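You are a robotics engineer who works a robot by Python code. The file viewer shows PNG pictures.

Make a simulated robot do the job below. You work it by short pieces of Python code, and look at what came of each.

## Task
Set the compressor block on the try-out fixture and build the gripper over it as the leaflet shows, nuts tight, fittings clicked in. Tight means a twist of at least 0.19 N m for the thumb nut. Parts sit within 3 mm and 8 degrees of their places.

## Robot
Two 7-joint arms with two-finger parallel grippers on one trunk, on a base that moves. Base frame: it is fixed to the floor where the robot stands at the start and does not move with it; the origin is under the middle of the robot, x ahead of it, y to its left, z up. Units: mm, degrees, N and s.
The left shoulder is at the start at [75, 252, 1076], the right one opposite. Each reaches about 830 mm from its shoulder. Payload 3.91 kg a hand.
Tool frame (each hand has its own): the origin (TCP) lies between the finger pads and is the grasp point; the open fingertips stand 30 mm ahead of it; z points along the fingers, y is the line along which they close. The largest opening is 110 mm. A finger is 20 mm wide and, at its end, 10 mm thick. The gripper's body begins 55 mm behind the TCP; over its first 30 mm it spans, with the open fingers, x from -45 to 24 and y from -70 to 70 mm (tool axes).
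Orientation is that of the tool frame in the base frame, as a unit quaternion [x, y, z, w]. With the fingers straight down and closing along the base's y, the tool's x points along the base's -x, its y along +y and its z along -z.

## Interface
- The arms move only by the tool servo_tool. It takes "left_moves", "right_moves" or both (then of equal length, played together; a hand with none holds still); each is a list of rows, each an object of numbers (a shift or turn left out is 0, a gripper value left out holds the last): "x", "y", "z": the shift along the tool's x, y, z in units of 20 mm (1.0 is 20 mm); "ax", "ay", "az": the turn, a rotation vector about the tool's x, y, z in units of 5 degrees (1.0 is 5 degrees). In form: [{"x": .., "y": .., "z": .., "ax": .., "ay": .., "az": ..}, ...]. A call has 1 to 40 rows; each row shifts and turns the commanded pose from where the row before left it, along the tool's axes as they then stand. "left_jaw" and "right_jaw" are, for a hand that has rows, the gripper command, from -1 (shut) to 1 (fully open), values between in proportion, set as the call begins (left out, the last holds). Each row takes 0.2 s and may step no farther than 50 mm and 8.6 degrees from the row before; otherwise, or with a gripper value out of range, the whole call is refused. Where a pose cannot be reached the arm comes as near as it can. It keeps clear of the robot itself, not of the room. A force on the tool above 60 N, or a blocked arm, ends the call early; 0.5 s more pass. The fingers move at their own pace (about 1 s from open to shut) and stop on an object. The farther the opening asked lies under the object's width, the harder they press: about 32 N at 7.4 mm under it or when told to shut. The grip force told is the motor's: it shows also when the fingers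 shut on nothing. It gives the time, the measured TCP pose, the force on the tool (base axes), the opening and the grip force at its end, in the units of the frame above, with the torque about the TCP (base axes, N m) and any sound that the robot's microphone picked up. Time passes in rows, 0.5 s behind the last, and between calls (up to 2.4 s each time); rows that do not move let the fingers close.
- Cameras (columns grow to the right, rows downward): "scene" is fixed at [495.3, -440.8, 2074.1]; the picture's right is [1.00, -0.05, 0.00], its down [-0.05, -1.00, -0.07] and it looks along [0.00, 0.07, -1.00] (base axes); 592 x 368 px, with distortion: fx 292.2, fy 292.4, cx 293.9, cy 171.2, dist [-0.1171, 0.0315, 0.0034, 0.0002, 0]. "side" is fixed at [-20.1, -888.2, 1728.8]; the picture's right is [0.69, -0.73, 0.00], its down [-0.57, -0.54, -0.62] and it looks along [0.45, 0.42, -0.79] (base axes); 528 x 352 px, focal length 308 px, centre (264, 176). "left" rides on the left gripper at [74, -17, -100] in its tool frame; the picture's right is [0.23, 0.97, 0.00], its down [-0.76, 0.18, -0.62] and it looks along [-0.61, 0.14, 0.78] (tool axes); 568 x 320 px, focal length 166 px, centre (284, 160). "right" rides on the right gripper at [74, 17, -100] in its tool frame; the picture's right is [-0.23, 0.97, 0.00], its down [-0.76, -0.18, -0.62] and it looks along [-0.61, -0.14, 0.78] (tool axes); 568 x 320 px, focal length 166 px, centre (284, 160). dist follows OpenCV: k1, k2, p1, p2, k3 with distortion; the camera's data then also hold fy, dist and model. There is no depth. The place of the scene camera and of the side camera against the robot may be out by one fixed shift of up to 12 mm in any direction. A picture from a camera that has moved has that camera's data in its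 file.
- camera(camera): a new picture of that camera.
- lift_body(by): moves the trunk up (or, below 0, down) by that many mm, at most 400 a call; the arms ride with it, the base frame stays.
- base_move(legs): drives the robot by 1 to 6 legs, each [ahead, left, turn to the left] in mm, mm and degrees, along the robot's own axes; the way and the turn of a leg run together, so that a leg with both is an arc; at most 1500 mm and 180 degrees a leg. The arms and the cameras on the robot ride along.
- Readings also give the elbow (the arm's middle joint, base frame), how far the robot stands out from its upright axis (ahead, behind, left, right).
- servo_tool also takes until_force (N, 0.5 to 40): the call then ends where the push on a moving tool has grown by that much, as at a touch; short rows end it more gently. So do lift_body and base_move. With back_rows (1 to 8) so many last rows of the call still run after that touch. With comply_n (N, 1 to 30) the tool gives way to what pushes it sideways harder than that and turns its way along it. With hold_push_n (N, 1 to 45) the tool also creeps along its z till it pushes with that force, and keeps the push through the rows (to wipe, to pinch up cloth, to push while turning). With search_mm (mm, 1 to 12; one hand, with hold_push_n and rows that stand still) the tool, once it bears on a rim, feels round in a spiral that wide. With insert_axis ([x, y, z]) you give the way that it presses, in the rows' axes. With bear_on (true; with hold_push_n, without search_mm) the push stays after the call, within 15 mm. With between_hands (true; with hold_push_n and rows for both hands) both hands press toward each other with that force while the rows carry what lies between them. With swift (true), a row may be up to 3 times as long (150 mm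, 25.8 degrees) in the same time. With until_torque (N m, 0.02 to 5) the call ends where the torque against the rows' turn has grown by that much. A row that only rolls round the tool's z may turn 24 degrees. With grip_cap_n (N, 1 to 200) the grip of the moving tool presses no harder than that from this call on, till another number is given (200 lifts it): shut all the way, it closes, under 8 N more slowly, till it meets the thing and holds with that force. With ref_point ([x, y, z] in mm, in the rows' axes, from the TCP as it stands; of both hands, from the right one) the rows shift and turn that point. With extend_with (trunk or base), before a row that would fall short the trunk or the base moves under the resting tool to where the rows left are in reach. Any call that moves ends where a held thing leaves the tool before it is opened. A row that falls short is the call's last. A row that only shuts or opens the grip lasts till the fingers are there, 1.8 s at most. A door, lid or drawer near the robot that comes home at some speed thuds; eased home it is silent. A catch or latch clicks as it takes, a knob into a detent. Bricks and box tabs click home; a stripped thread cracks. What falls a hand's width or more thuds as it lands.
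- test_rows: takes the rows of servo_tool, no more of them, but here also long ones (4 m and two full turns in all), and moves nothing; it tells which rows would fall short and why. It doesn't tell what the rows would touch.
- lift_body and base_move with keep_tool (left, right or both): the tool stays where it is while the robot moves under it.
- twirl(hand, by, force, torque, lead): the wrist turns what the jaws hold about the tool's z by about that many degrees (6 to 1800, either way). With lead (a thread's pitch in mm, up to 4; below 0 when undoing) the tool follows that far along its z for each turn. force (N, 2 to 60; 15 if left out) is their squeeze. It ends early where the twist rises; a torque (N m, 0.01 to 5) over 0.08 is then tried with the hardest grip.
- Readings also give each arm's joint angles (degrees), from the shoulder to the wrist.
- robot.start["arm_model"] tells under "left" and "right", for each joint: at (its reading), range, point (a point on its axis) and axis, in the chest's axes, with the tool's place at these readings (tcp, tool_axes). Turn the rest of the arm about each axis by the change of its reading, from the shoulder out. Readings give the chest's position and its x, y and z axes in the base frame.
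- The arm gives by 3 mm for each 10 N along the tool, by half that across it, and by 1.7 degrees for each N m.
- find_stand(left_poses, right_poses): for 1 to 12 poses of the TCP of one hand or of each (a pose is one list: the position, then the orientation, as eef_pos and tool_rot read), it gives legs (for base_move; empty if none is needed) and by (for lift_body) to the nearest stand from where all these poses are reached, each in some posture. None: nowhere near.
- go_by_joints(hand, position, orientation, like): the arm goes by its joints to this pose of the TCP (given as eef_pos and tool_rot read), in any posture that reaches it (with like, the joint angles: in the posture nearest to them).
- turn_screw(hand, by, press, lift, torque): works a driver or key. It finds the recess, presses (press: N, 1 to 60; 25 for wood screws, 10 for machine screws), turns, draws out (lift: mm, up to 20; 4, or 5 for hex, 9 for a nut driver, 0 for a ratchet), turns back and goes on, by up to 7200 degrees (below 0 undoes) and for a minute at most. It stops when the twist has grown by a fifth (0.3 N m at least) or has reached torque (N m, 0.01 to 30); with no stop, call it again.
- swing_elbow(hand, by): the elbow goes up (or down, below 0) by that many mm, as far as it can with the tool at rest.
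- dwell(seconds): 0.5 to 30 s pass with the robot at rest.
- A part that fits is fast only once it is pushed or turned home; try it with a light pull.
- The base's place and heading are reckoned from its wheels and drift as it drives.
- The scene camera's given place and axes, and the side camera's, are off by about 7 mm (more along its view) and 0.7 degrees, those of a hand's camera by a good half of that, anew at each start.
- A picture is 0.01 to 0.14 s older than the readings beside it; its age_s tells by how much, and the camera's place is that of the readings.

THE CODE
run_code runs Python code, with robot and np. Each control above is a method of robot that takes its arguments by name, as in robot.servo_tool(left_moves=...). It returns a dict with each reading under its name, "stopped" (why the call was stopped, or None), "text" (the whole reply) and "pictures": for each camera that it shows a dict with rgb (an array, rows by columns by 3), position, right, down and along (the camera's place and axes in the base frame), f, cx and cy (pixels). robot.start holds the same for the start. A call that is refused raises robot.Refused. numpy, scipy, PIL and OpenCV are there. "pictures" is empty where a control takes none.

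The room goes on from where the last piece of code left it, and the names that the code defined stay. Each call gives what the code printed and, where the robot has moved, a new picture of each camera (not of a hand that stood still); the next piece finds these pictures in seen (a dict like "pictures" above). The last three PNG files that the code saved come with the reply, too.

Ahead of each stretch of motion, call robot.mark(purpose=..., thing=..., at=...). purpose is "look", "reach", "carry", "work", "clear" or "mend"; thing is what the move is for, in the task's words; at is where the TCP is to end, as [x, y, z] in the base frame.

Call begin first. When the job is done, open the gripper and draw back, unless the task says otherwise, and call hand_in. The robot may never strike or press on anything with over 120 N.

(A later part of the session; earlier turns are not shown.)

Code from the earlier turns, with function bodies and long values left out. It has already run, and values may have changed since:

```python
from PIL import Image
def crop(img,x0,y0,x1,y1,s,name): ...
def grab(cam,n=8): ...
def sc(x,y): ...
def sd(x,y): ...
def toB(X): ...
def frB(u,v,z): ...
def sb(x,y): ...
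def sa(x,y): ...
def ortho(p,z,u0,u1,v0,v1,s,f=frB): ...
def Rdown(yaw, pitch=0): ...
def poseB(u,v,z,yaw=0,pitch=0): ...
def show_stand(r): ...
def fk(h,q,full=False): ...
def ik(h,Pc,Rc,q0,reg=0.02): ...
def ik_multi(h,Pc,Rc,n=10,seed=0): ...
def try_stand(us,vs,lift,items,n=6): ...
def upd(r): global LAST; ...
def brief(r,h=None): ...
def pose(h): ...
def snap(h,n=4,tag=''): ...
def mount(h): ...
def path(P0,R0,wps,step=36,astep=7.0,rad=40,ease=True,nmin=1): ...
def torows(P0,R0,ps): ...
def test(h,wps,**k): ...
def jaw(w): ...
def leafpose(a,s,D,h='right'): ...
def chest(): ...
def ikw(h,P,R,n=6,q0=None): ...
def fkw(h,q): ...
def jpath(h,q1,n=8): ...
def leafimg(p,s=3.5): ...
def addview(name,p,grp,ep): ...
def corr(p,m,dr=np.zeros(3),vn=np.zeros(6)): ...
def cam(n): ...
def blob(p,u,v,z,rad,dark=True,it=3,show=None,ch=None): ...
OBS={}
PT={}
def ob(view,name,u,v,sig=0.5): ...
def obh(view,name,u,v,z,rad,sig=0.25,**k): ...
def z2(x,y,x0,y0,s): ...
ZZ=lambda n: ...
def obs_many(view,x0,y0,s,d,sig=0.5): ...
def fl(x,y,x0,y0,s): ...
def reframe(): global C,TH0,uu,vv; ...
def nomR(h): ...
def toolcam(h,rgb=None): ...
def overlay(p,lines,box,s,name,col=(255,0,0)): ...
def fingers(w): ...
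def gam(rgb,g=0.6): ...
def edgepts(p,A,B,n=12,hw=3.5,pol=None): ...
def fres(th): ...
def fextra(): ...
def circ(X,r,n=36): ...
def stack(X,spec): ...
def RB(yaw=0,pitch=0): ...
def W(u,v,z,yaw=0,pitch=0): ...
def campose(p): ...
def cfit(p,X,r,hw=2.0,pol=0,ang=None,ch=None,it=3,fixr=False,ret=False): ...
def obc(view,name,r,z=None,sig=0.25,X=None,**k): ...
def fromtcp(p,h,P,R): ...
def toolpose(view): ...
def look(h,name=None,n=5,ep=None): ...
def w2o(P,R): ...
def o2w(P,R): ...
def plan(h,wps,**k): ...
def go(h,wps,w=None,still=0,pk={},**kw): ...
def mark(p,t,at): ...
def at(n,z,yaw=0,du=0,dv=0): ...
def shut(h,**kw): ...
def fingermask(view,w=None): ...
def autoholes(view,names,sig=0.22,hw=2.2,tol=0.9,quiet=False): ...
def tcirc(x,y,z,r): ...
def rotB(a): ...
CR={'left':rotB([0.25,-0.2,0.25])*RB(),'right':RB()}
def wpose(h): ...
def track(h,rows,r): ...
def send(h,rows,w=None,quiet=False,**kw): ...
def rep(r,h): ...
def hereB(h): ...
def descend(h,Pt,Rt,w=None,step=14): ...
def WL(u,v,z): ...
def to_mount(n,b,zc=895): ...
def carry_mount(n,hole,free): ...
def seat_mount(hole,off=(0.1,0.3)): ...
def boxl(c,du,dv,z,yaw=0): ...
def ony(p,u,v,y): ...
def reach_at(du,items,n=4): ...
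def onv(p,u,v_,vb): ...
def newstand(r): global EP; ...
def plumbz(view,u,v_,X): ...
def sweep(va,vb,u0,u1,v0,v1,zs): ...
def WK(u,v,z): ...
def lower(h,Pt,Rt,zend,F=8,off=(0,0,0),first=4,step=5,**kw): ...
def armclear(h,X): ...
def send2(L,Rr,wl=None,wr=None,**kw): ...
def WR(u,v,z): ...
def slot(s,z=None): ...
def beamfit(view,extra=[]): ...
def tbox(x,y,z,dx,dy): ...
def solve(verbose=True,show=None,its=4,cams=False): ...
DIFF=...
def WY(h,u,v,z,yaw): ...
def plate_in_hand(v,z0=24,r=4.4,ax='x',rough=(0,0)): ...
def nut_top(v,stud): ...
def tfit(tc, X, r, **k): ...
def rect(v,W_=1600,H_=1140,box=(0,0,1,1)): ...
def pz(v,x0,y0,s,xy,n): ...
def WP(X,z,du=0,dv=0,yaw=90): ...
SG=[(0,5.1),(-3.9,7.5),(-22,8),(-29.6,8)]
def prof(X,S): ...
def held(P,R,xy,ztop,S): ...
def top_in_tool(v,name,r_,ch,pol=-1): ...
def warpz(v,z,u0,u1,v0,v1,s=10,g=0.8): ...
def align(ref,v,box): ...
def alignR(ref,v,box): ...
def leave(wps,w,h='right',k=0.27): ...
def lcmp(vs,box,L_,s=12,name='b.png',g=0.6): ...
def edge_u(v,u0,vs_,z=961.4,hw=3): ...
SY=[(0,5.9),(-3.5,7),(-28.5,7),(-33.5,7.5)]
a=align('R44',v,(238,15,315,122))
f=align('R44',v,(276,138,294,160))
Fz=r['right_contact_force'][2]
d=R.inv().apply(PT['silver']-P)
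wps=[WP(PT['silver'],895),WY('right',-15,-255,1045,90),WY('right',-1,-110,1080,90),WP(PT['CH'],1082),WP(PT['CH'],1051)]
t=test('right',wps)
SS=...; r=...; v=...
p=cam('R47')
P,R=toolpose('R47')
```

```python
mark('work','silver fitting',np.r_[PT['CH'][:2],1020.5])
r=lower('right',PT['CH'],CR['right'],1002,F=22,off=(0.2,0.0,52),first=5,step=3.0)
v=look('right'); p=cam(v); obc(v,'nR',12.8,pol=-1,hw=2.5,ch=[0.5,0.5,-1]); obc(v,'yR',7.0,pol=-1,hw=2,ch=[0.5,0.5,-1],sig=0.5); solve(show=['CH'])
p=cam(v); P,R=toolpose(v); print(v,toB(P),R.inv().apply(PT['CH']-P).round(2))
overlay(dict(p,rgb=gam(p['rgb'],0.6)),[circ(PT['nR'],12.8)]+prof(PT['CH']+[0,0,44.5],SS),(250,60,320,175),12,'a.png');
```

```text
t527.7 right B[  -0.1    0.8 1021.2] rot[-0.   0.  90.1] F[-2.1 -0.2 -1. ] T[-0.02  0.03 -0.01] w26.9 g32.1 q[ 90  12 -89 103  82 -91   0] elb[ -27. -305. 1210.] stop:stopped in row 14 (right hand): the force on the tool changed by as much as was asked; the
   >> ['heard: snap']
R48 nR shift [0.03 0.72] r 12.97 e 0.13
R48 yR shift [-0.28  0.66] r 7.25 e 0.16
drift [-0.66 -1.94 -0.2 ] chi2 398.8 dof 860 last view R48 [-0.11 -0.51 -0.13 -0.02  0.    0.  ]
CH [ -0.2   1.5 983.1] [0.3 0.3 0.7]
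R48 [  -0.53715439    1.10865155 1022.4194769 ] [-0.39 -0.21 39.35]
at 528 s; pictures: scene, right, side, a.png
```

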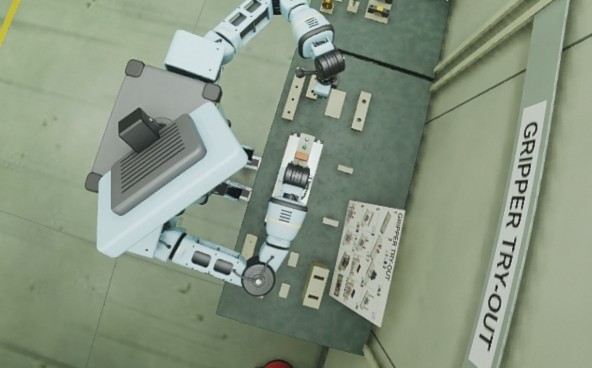

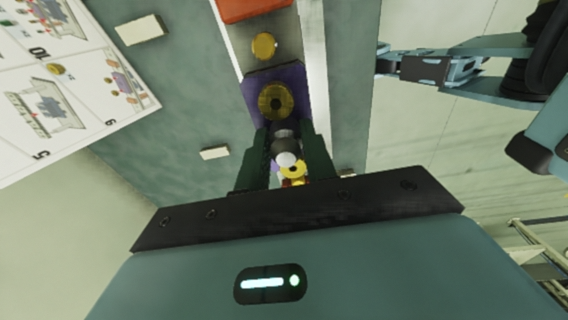

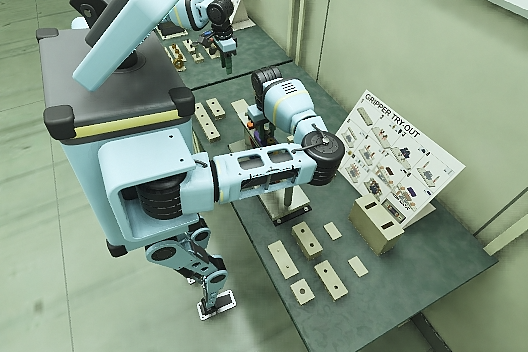

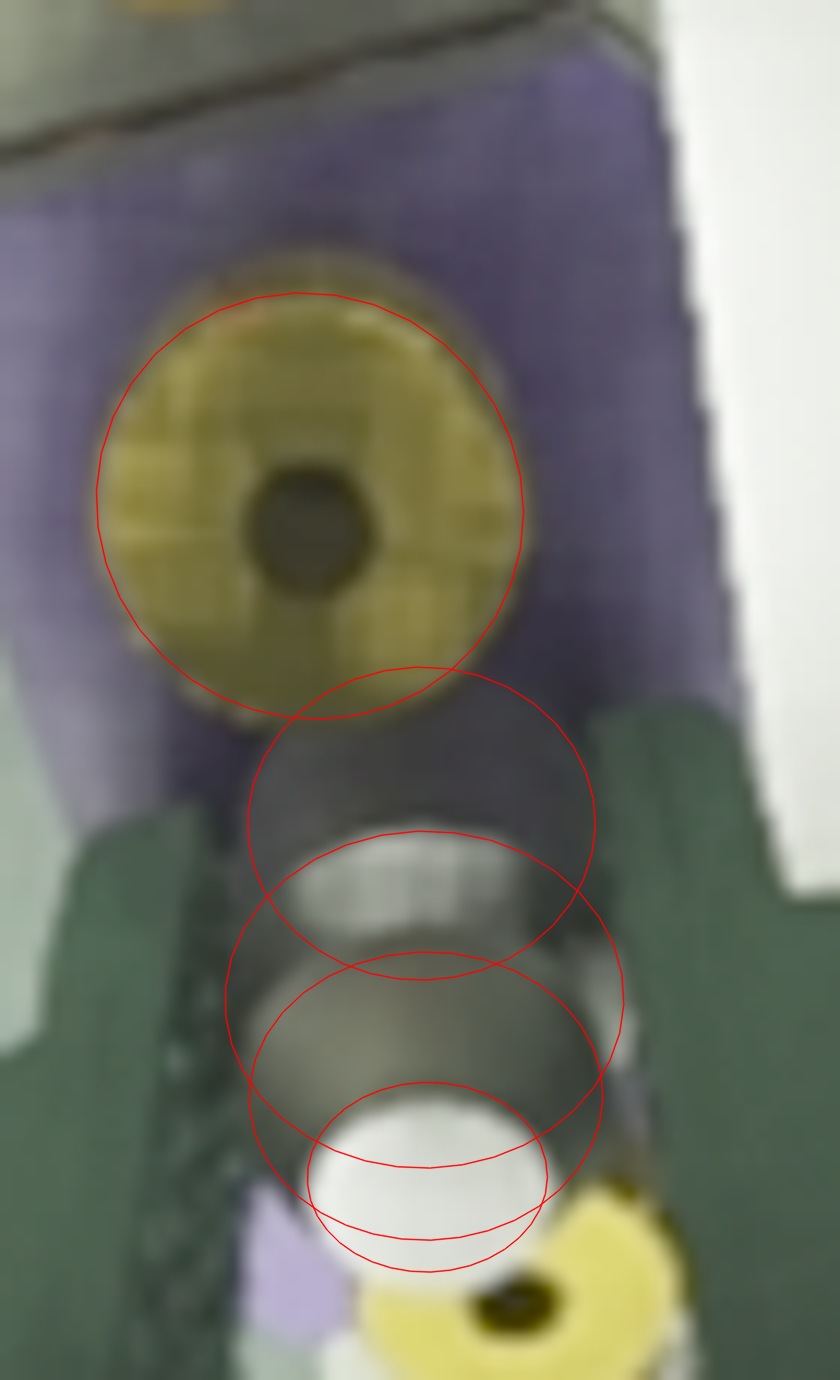

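```python
r=send('right',[dict(z=-0.035),dict(z=-0.025),{},{}])
v=look('right'); a=align('R48',v,(238,15,315,115)); f=align('R48',v,(272,126,300,166)); print('beam',a,'fitting',f)
Fz=r['right_contact_force'][2]
if Fz<-2.8 and np.abs(a[0]).max()<0.25:
    b=hereB('right')
    wps=[WY('right',b[0],b[1],1088,90),WY('right',0,-300,1088,0)]
    rows=leave(wps,50)
    mark('clear','silver fitting',frB(0,-300,1088))
    r=send('right',rows,w=50)
    v=look('right'); vl=look('left'); print(v,vl)
    crop(gam(cam(v)['rgb'],0.8),270,0,568,170,5,'a.png'); crop(gam(cam(vl)['rgb'],0.8),0,0,298,170,5,'b.png')
    s=grab('side',8); crop(s['rgb'],215,90,335,235,8,'c.png')
```

```text
t528.6 right B[  -0.2    0.8 1021.2] rot[ 0.  -0.1 90.1] F[ 0.   0.5 -6.7] T[ 0.   -0.01  0.  ] w26.9 g31.9 q[ 90  12 -89 103  82 -91   1] elb[ -27. -305. 1210.] stop:
beam (array([-0.01823539, -0.01792424], dtype=float32), 0.9890919630995346) fitting (array([-0.06052615, -0.01533956], dtype=float32), 0.9954276053981898)
19 every row is in reach
t532.9 right B[  -1.8 -300.4 1086.3] rot[ 0.3  0.4 -0.1] F[-0.7  0.8 -0.1] T[0.   0.02 0.01] w49.9 g0.1 q[ 92  63 -78 123  91 -96  60] elb[-179. -549. 1241.] stop:
   >> ['heard: pop']
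R50 L58
at 533 s; pictures: scene, right, side, a.png, b.png, c.png
```

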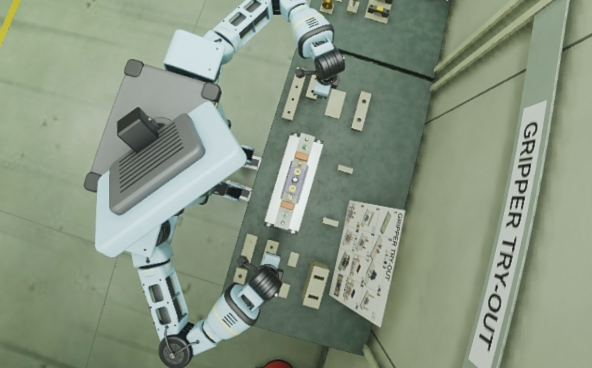

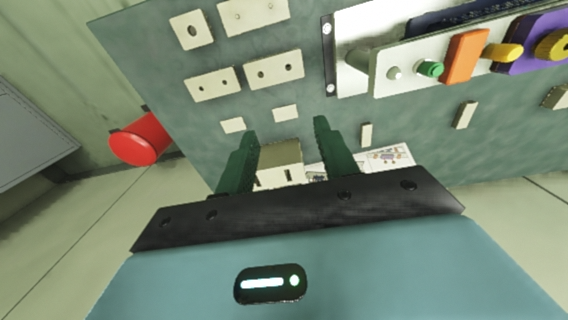

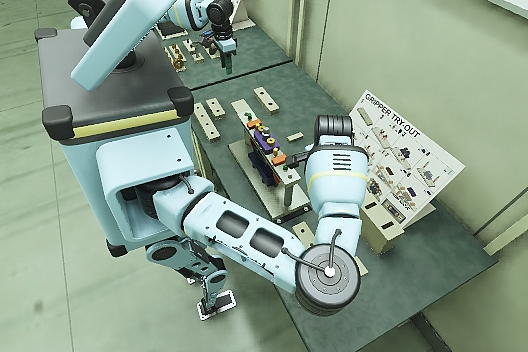

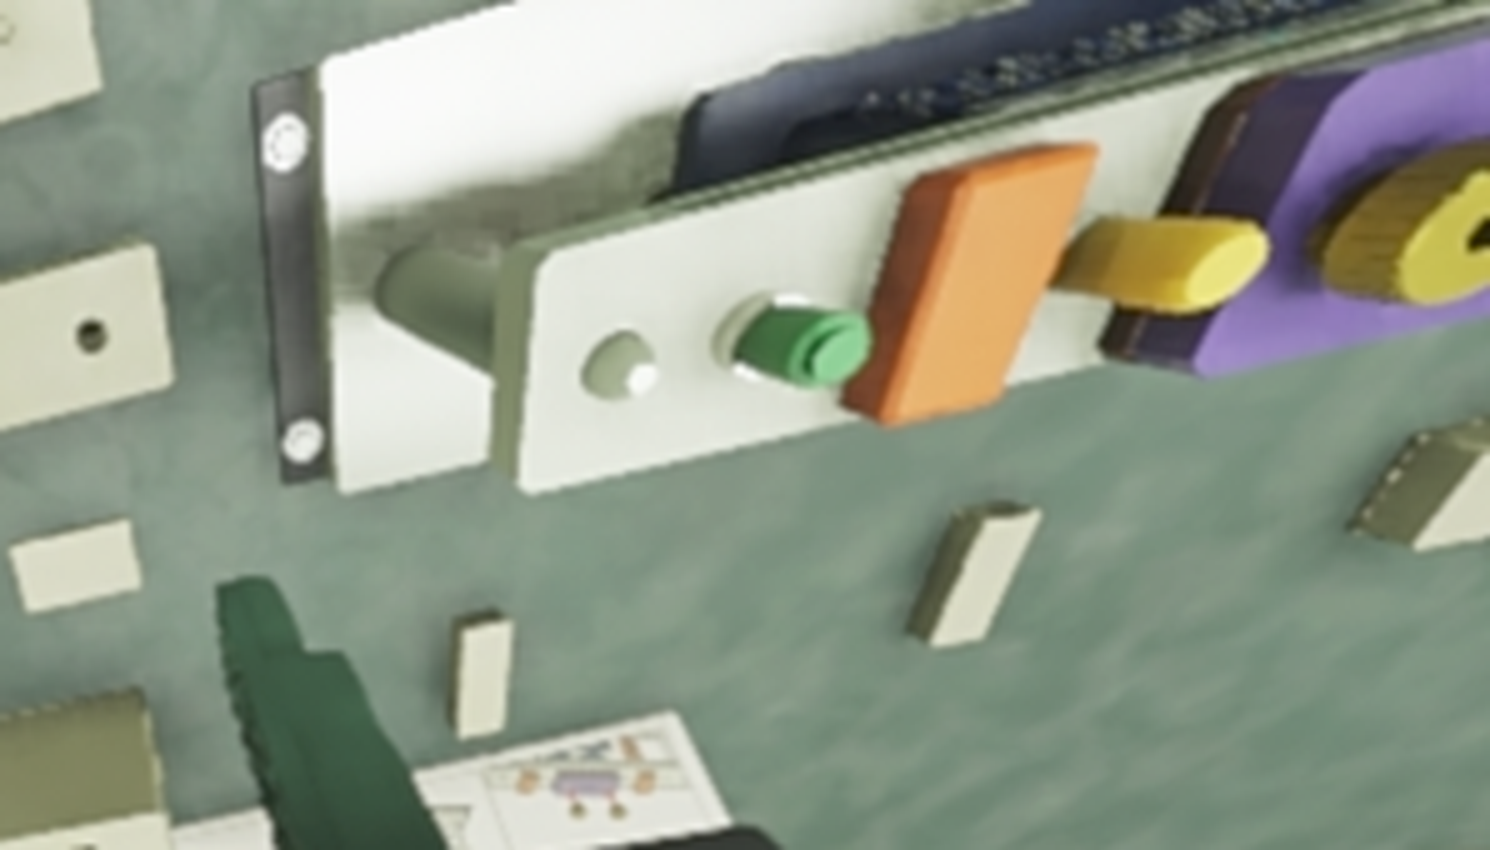

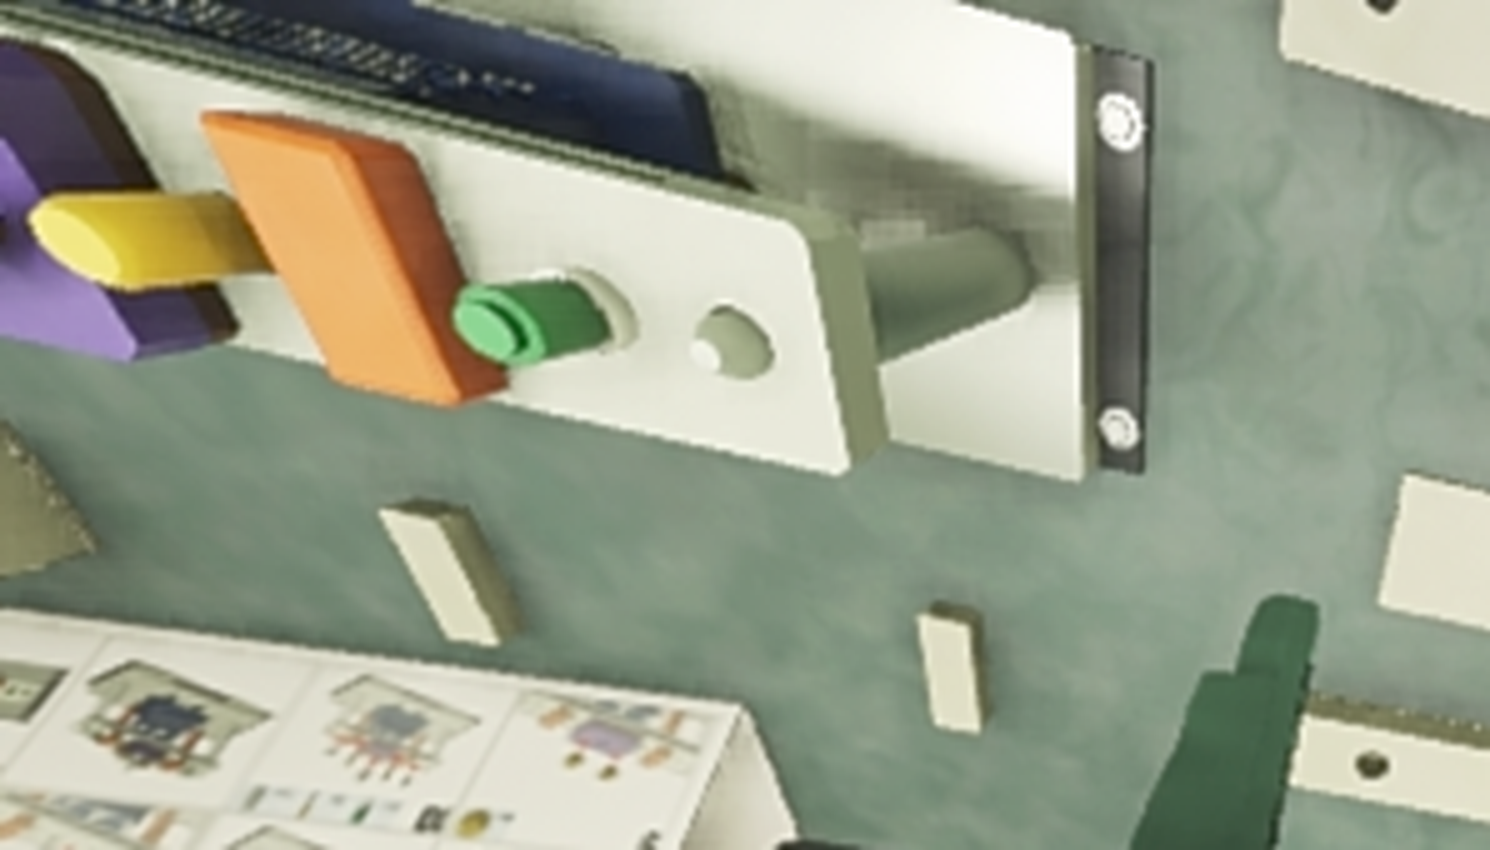

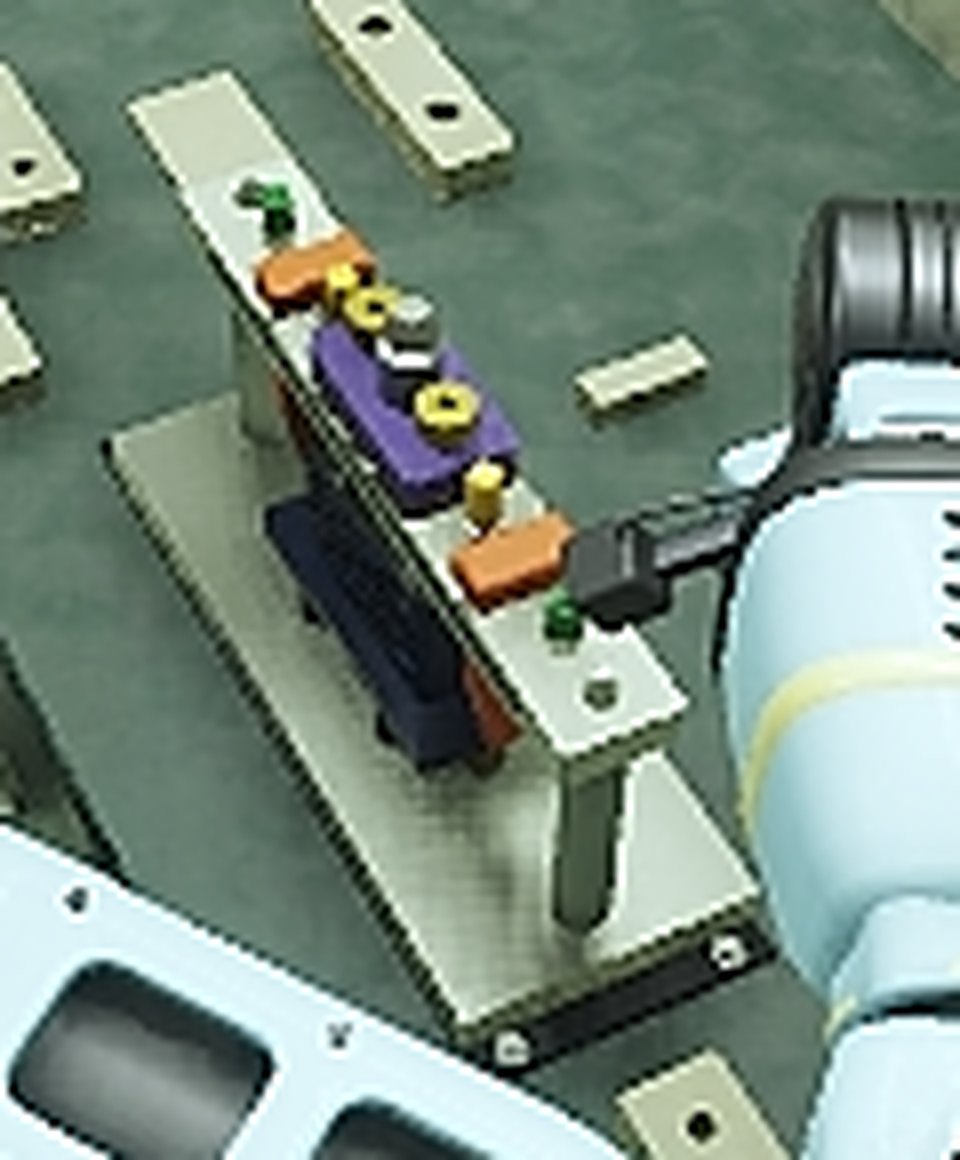

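```python
print(r['text'].split('\n')[-3:], [l for l in r['text'].split('\n') if 'heard' in l], r.keys())
s=grab('side',16); ps=dict(cam('side'),rgb=s['rgb'])
L_=[circ(PT['nR'],12.8),circ(PT['nL'],12.8)]+prof(PT['CH']+[0,0,44.5],SS)
a=overlay(ps,L_,(250,118,282,152),24,None); b_=overlay(ps,[],(250,118,282,152),24,None); Image.fromarray(np.hstack([a,b_])).save('c.png')
p=cam('R50')
L_=prof(PT['iGR']+[0,0,29.6],SG)+prof(PT['iYR']+[0,0,33.5],SY)+[circ(PT['tR'],3),circ(np.r_[PT['tR'][:2],961.4],7.5),circ(PT['nR'],12.8)]
overlay(dict(p,rgb=gam(p['rgb'],0.9)),L_,(375,20,568,95),8,'a.png')
lcmp(['L57','L58'],(0,25,160,80),prof(PT['iGL']+[0,0,29.6],SG)+prof(PT['iYL']+[0,0,33.5],SY),s=10,g=0.9)
```

```text
['chest position: [152.6, -271.8, 1258.7]', 'chest axes: [[0.9388, -0.3145, -0.1404], [0.3176, 0.9482, 0.0], [0.1331, -0.0446, 0.9901]]', 'heard: pop'] ['heard: pop'] dict_keys(['stopped', 'text', 't', 'left_eef_pos', 'left_tool_rot', 'left_contact_force', 'left_ft_torque', 'left_width', 'left_grip_force', 'left_joint angles', 'left_elbow', 'right_eef_pos', 'right_tool_rot', 'right_contact_force', 'right_ft_torque', 'right_width', 'right_grip_force', 'right_joint angles', 'right_elbow', "right joints allow a turn about the tool's z of", 'trunk travel left (down, up)', 'robot x, y, heading', 'stands out', 'chest position', 'chest axes', 'heard', 'pictures'])
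at 533 s; pictures: c.png, a.png, b.png
```

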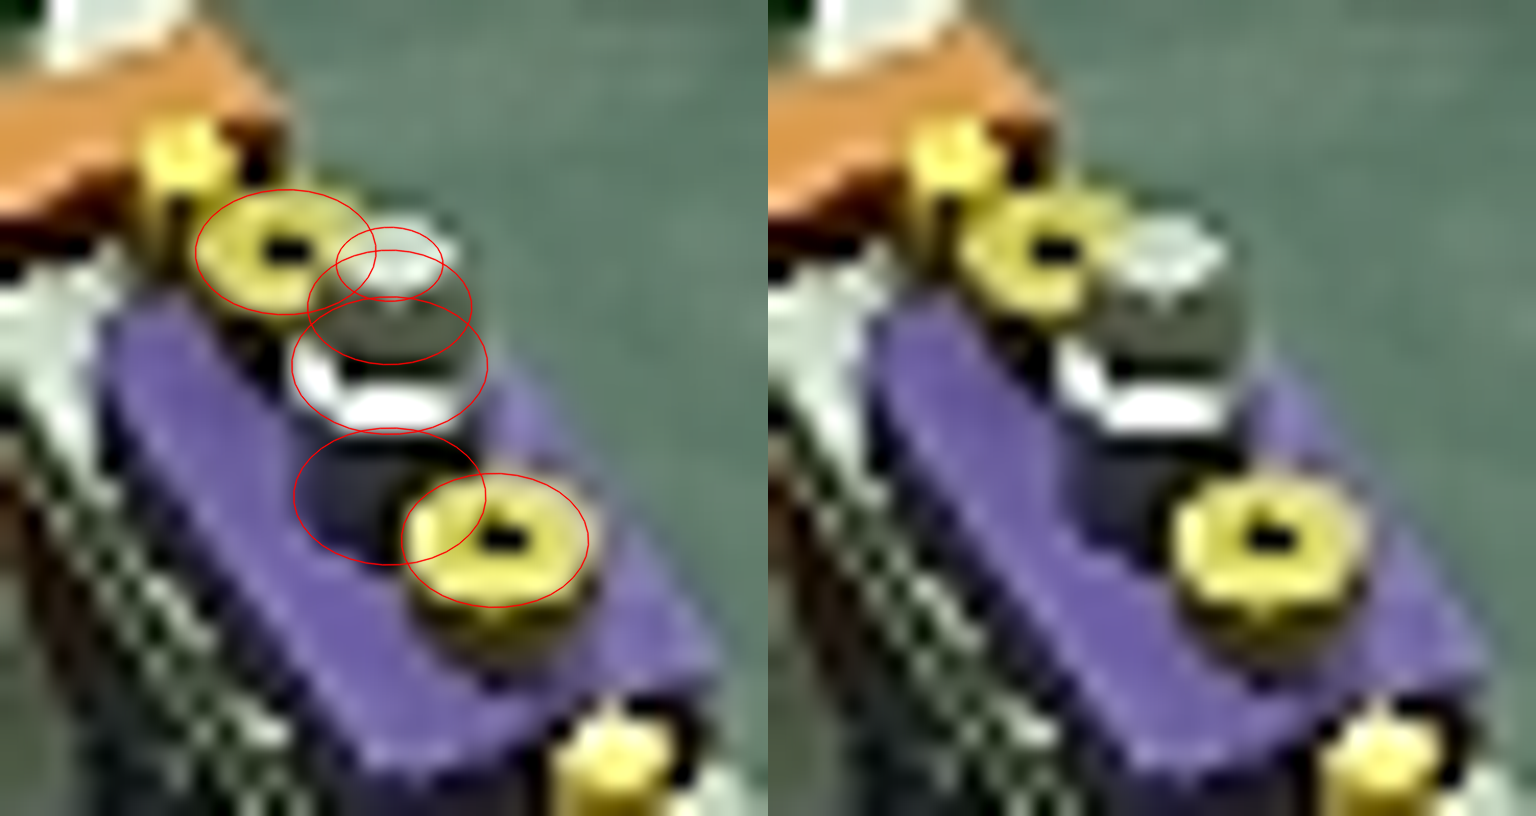

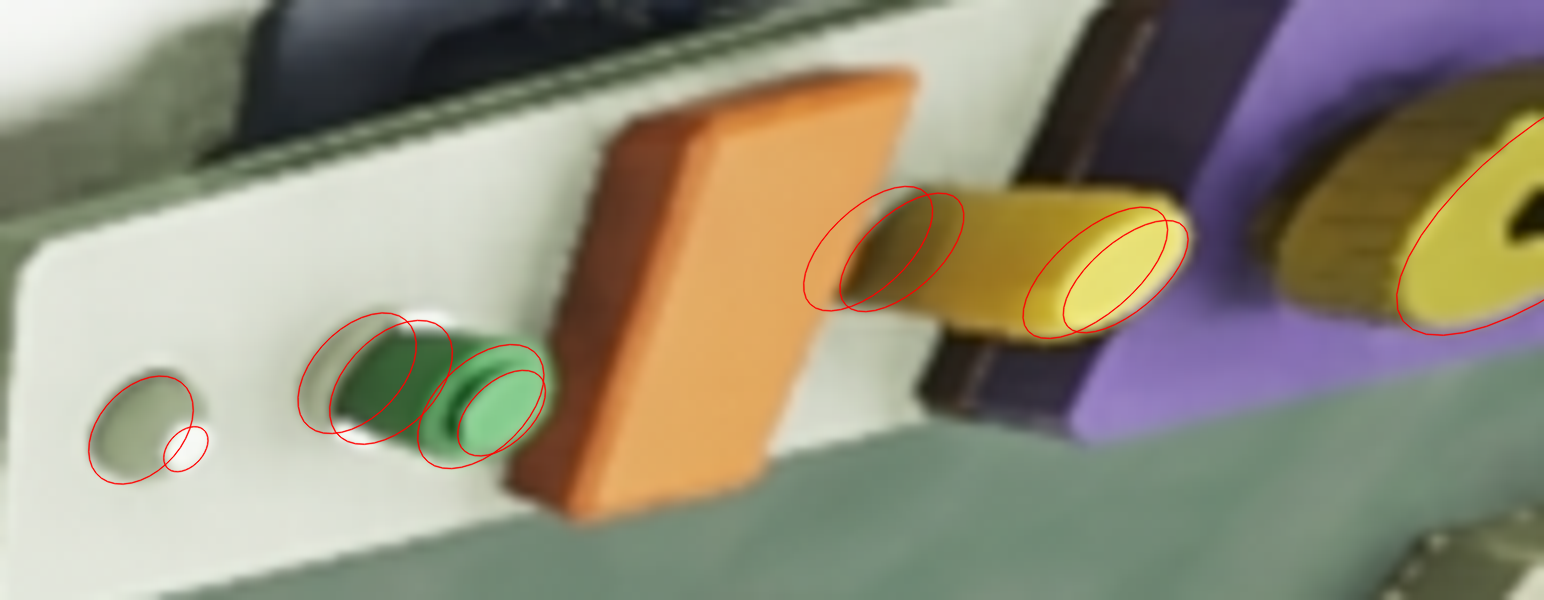

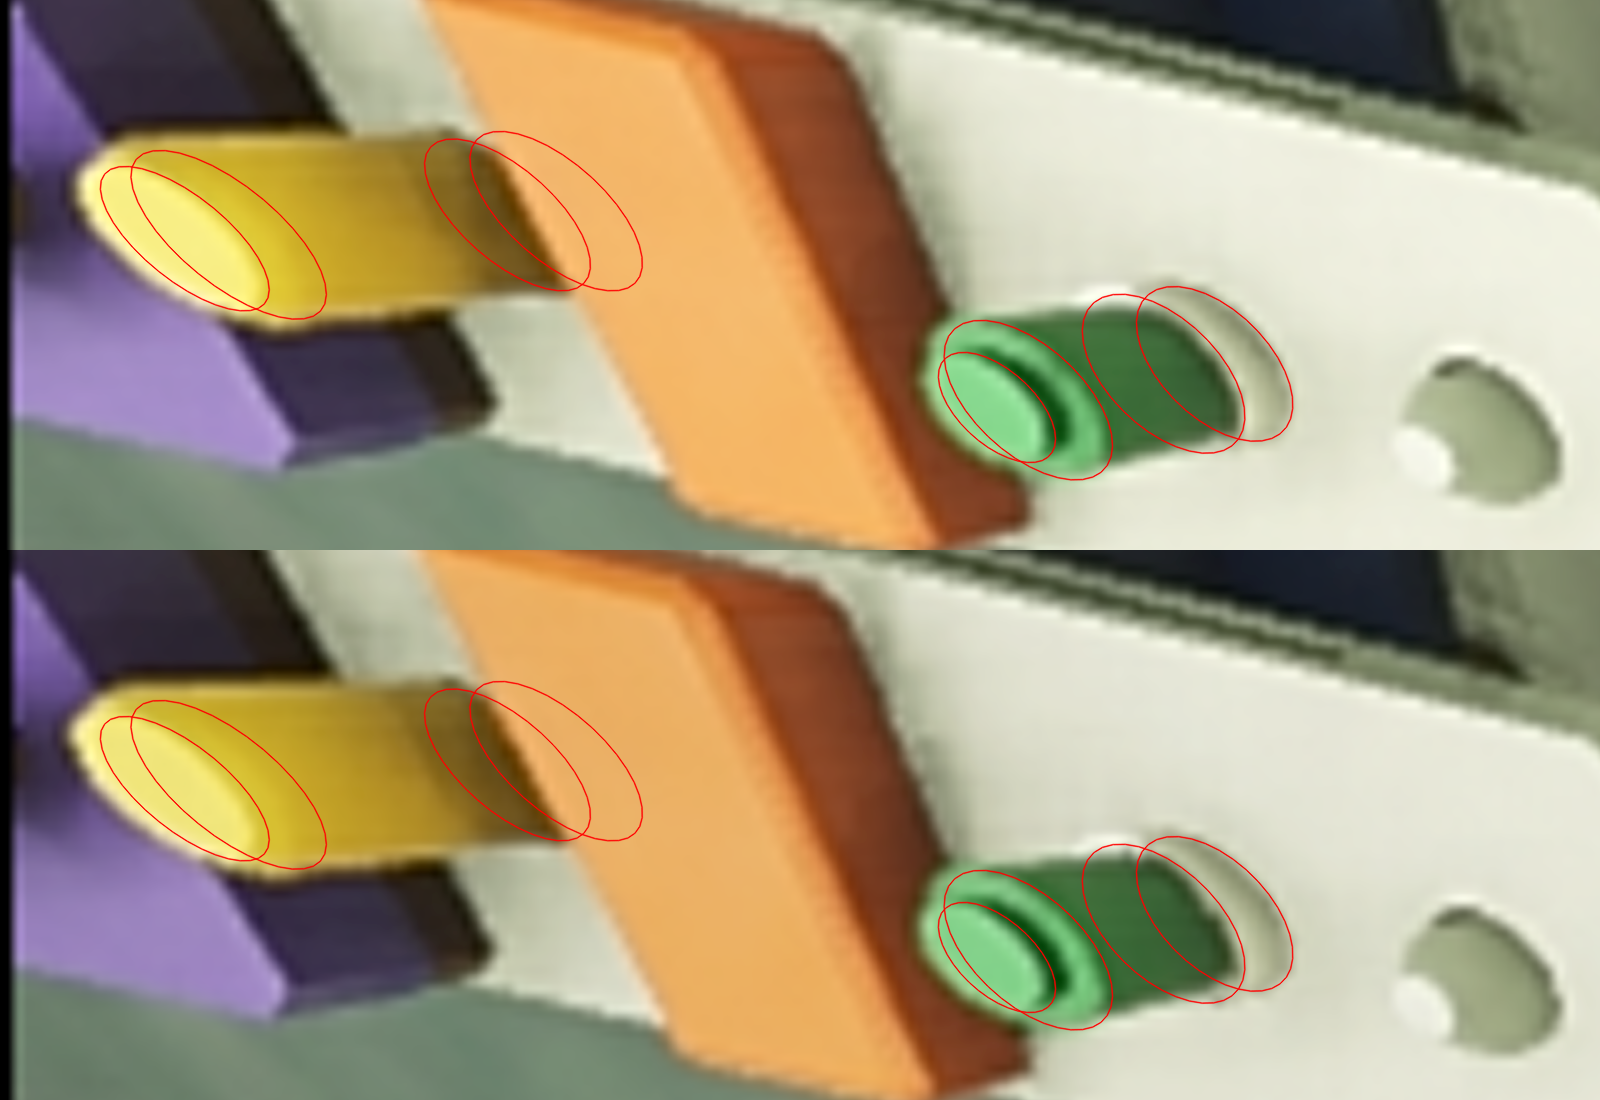

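```python
wps=[WP(PT['CH'],1086,dv=-1.5),WP(PT['CH'],1021.5,dv=-1.5)]
t=test('right',wps); assert 'every row' in t['text']
mark('mend','silver fitting',np.r_[PT['CH'][:2],1021.5])
r=go('right',wps)
OBS.pop(('R48','nR'),None); obc('R48','nR',4.05,pol=1,hw=2.5)
v=look('right'); obc(v,'nR',4.05,pol=1,hw=3); obc(v,'yR',7.0,pol=-1,hw=2.5,ch=[0.5,0.5,-1],sig=0.5)
for v_ in ['R48',v]: obc(v_,'nL',4.05,pol=1,hw=3,sig=0.4)
solve(show=['CH'])
ims=[]
for v_ in ['R48',v]:
    p=cam(v_); P,R=toolpose(v_); print(v_,toB(P),R.inv().apply(PT['CH']-P).round(2))
    ims.append(overlay(dict(p,rgb=gam(p['rgb'],0.6)),[circ(PT['nR'],4),circ(PT['nL'],4)]+prof(PT['CH']+[0,0,44.5],SS),(250,70,320,185),11,None))
Image.fromarray(np.hstack(ims)).save('a.png')
```

```text
17 rows: every row is in reach
t536.7 right B[   1.9   -2.2 1025.1] rot[ 0.1  0.3 89.9] F[ 0.1 -0.3  0.1] T[-0.03 -0.   -0.01] w49.9 g0.0 q[ 90  12 -88 103  82 -92   0] elb[ -25. -306. 1210.] stop:
R48 nR shift [0.22 0.7 ] r 4.16 e 0.07
R51 nR shift [ 0.08 -0.15] r 4.11 e 0.04
R51 yR shift [-0.1 -1.1] r 6.86 e 0.24
R48 nL shift [0.21 0.63] r 3.59 e 0.09
R51 nL shift [ 0.13 -0.1 ] r 3.64 e 0.09
drift [-0.66 -1.94 -0.2 ] chi2 405.0 dof 868 last view R51 [ 0.17  0.48 -0.37  0.01 -0.    0.01]
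CH [ -0.2   1.5 983.1] [0.3 0.3 0.7]
R48 [  -0.63561024    0.76382032 1022.14418436] [-0.75 -0.32 39.02]
R51 [   0.46998433   -1.65464665 1024.46284491] [-3.28  0.55 41.34]
at 537 s; pictures: scene, right, side, a.png
```

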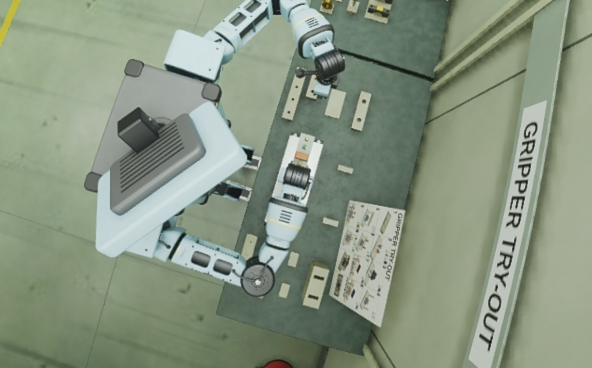

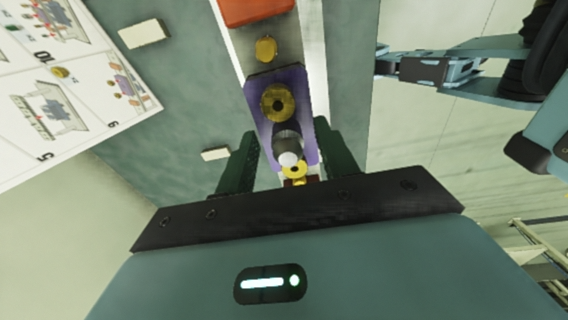

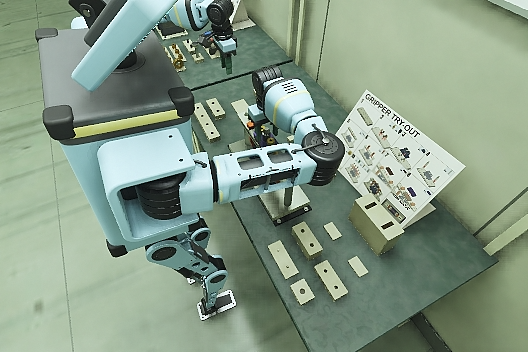

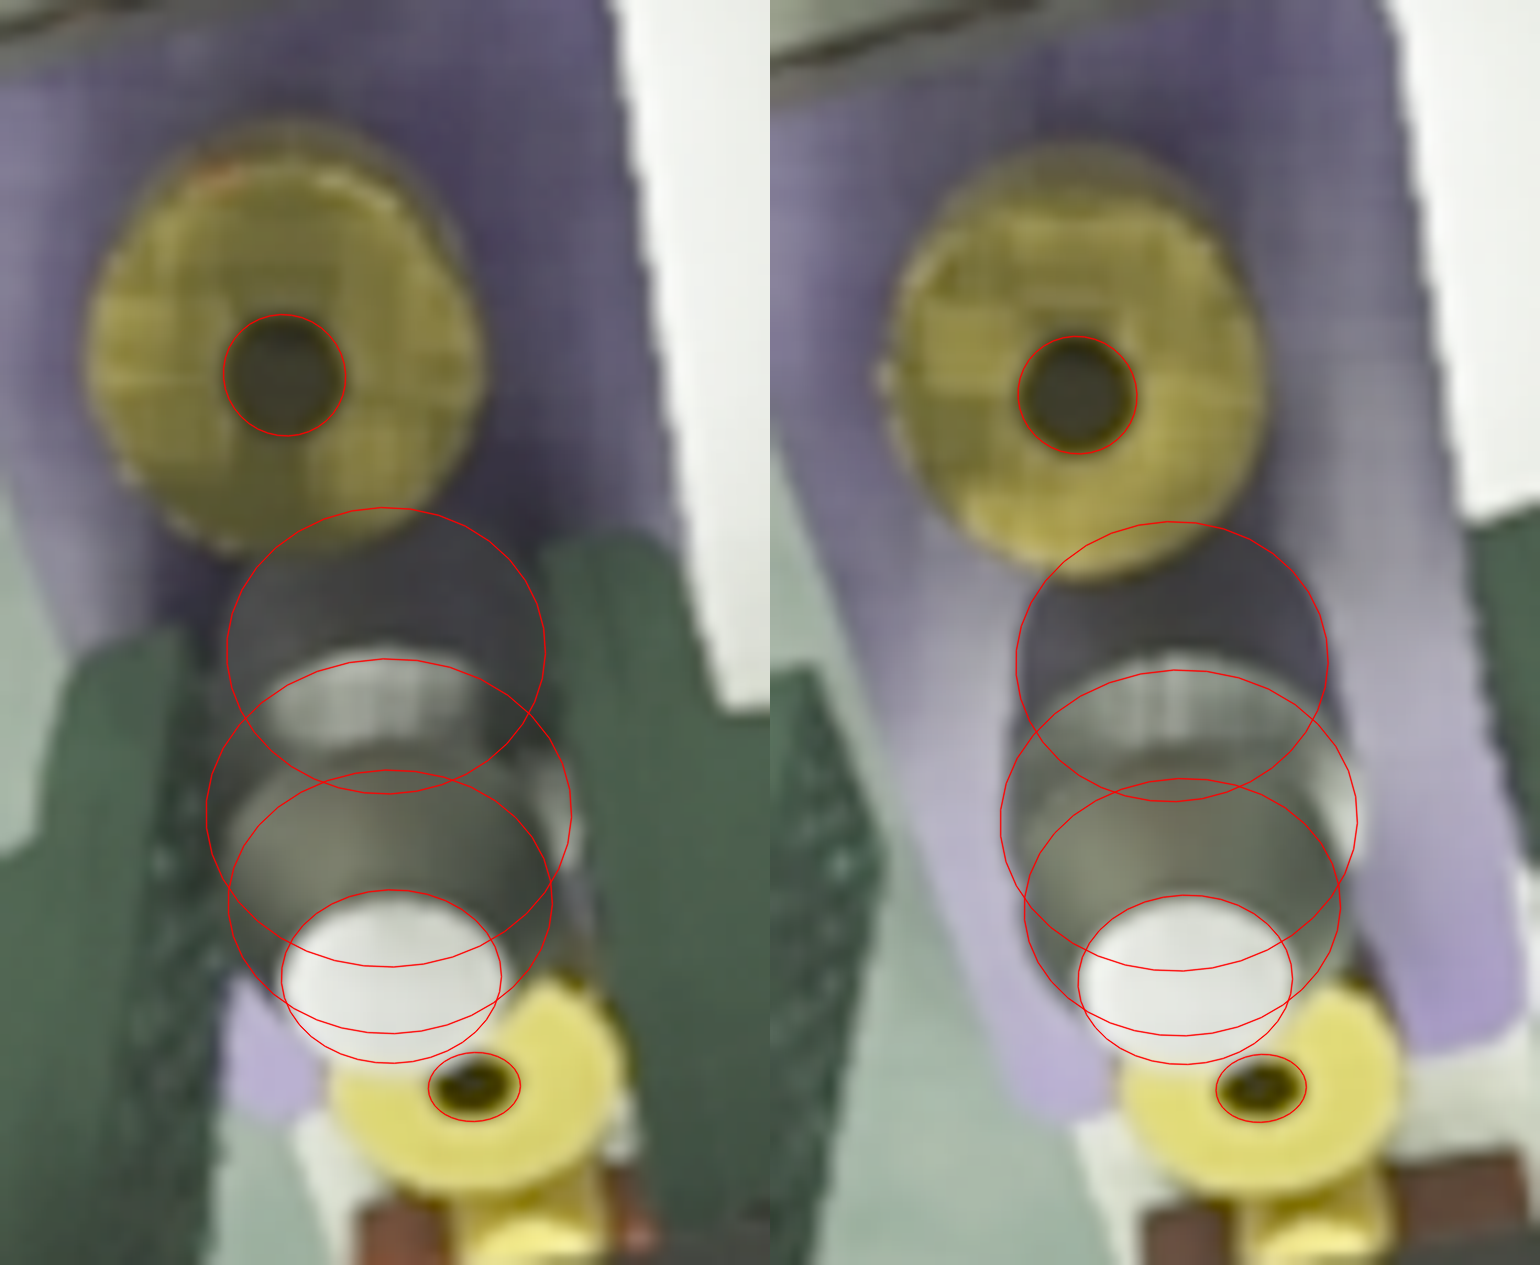

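```python
r=send('right',[dict(x=-0.15,y=0.04,z=0.15)],w=0)
if r['right_grip_force']<20: r=send('right',[{}])
v=look('right'); obc(v,'nR',4.05,pol=1,hw=3); obc(v,'nL',4.05,pol=1,hw=3,sig=0.4); solve(show=['CH']); P,R=toolpose(v); print(v,toB(P),R.inv().apply(PT['CH']-P).round(2)); v0=v
r=send('right',[dict(z=-0.025),dict(z=-0.02),{},{}])
v=look('right'); a=align(v0,v,(238,15,315,115)); f=align(v0,v,(272,126,300,166)); print('beam',a,'fitting',f)
```

```text
t537.6 right B[   0.1    0.6 1022.2] rot[-0.1  0.4 89.9] F[-1.4 -6.   6.7] T[ 0.01 -0.01  0.03] w27.0 g31.8 q[ 90  12 -88 102  82 -92   1] elb[ -25. -304. 1207.] stop:
   >> ['heard: snap']
R52 nR shift [-0.38  1.01] r 4.12 e 0.09
R52 nL shift [-0.25  1.23] r 3.64 e 0.09
drift [-0.67 -1.95 -0.2 ] chi2 406.8 dof 872 last view R52 [ 0.08 -0.8  -0.28 -0.03  0.   -0.  ]
CH [ -0.2   1.5 983.2] [0.3 0.3 0.7]
R52 [  -0.60686331   -0.11332645 1023.38451751] [-1.86 -0.47 40.21]
t538.4 right B[   0.3    0.7 1022.2] rot[-0.1  0.4 89.9] F[-1.6 -5.7  4. ] T[-0.03 -0.01  0.  ] w27.0 g32.1 q[ 90  12 -88 102  82 -92   1] elb[ -25. -301. 1207.] stop:
beam (array([-0.05479401,  0.00826228], dtype=float32), 0.9883551287011888) fitting (array([0.04268323, 0.01479609], dtype=float32), 0.9949084283070426)
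at 538 s; pictures: scene, right, side
```

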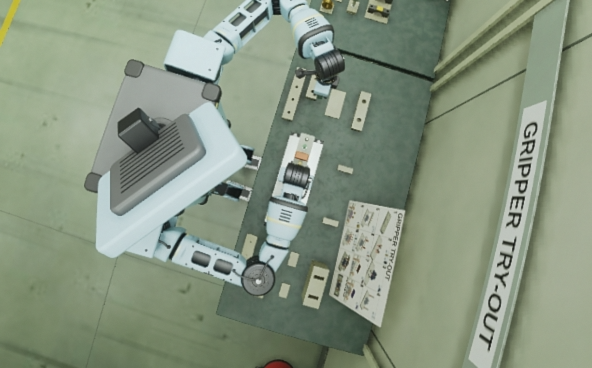

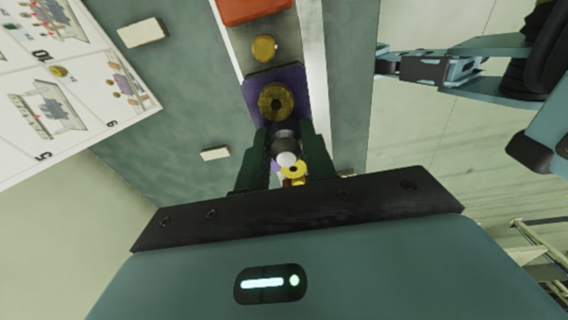

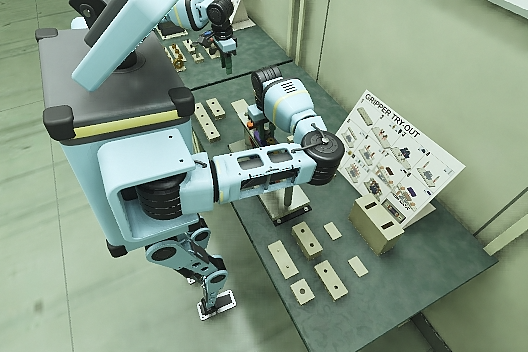

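```python
r=send('right',[dict(x=0.035,z=-0.055),dict(z=-0.035),{},{}])
v=look('right'); a=align(v0,v,(238,15,315,115)); f=align(v0,v,(272,126,300,166)); print('beam',a,'fitting',f)
```

```text
t539.3 right B[   0.4    0.6 1022.2] rot[-0.1  0.5 89.8] F[-1.1 -4.3 -0.6] T[ 0.03 -0.01 -0.04] w27.0 g32.2 q[ 90  12 -88 102  82 -92   1] elb[ -25. -301. 1207.] stop:
beam (array([-0.0481019 ,  0.03812158], dtype=float32), 0.9874461788137617) fitting (array([ 0.04123653, -0.0147972 ], dtype=float32), 0.9947353887500048)
at 539 s; pictures: scene, side
```

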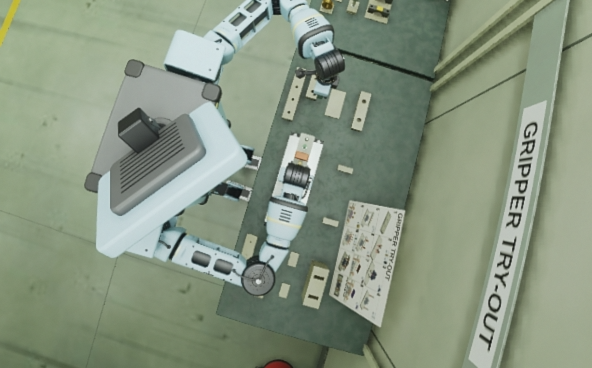

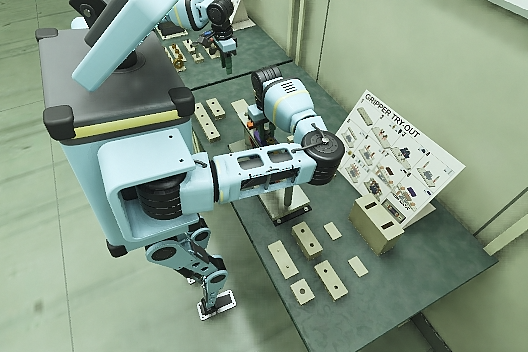

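```python
r=send('right',[dict(x=0.06,y=0.015,z=-0.05),{},{}])
v=look('right'); a=align(v0,v,(238,15,315,115)); f=align(v0,v,(272,126,300,166)); print('beam',a,'fitting',f)
```

```text
t540.0 right B[   0.     0.2 1022.1] rot[-0.2  0.4 89.8] F[-1.8 -0.8 -6.1] T[-0.07 -0.04 -0.02] w27.0 g31.9 q[ 90  12 -88 103  82 -92   1] elb[ -28. -305. 1206.] stop:
beam (array([-0.03552274,  0.04997029], dtype=float32), 0.9880064607559246) fitting (array([ 0.05406759, -0.02689984], dtype=float32), 0.9939897403566869)
at 540 s; pictures: scene, side
```

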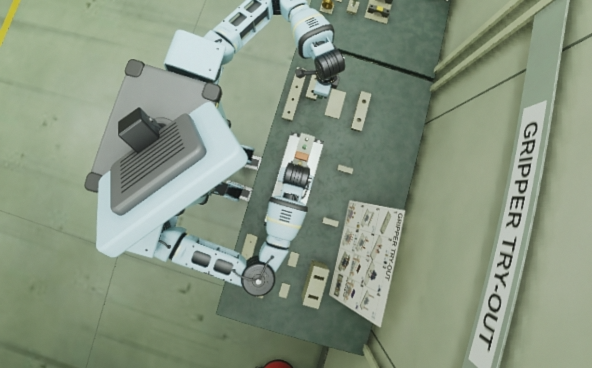

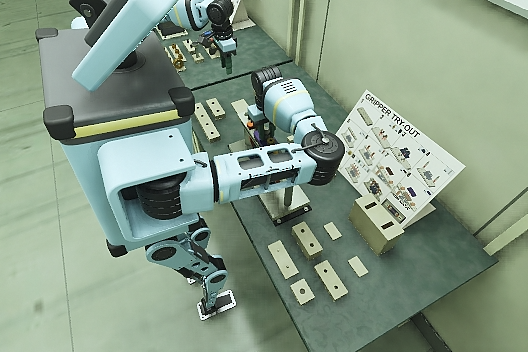

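```python
r=send('right',[dict(z=0.1),{}])
h1=r.get('heard')
mark('clear','silver fitting',frB(0,-300,1088))
r=send('right',[{}],w=50)
h2=r.get('heard'); print(h1,h2,r['right_width'])
if not h1 and not h2 and r['right_width']>40:
    v=look('right'); a=align(v0,v,(238,15,315,115)); f=align(v0,v,(276,140,298,166)); print('beam',a,'fitting',f)
    b=hereB('right')
    wps=[WY('right',b[0],b[1],1090,90),WY('right',0,-300,1088,90)]
    t=test('right',wps)
    if 'every row' in t['text']:
        r=go('right',wps); print(r.get('heard'))
        s=grab('side',12); crop(s['rgb'],215,90,335,235,8,'c.png')
        s=grab('scene',8); crop(s['rgb'],255,120,335,245,9,'b.png')
        vl=look('left'); lcmp(['L58',vl],(0,25,160,80),prof(PT['iGL']+[0,0,29.6],SG)+prof(PT['iYL']+[0,0,33.5],SY),s=8,g=0.9,name='a.png')
```

```text
t540.7 right B[   0.     0.2 1022.1] rot[-0.1  0.4 89.9] F[-1.8 -3.2 -1.7] T[-0.05 -0.03 -0.01] w27.0 g32.2 q[ 90  12 -88 103  82 -92   1] elb[ -28. -305. 1206.] stop:
t541.6 right B[  -0.     0.3 1022.3] rot[-0.2  0.2 89.7] F[-0.6 -0.3  0.3] T[-0.02  0.    0.03] w50.1 g0.0 q[ 90  12 -88 103  82 -92   1] elb[ -28. -305. 1206.] stop:
   >> ['heard: pop']
None pop 50.1
at 542 s; pictures: scene, right, side
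```

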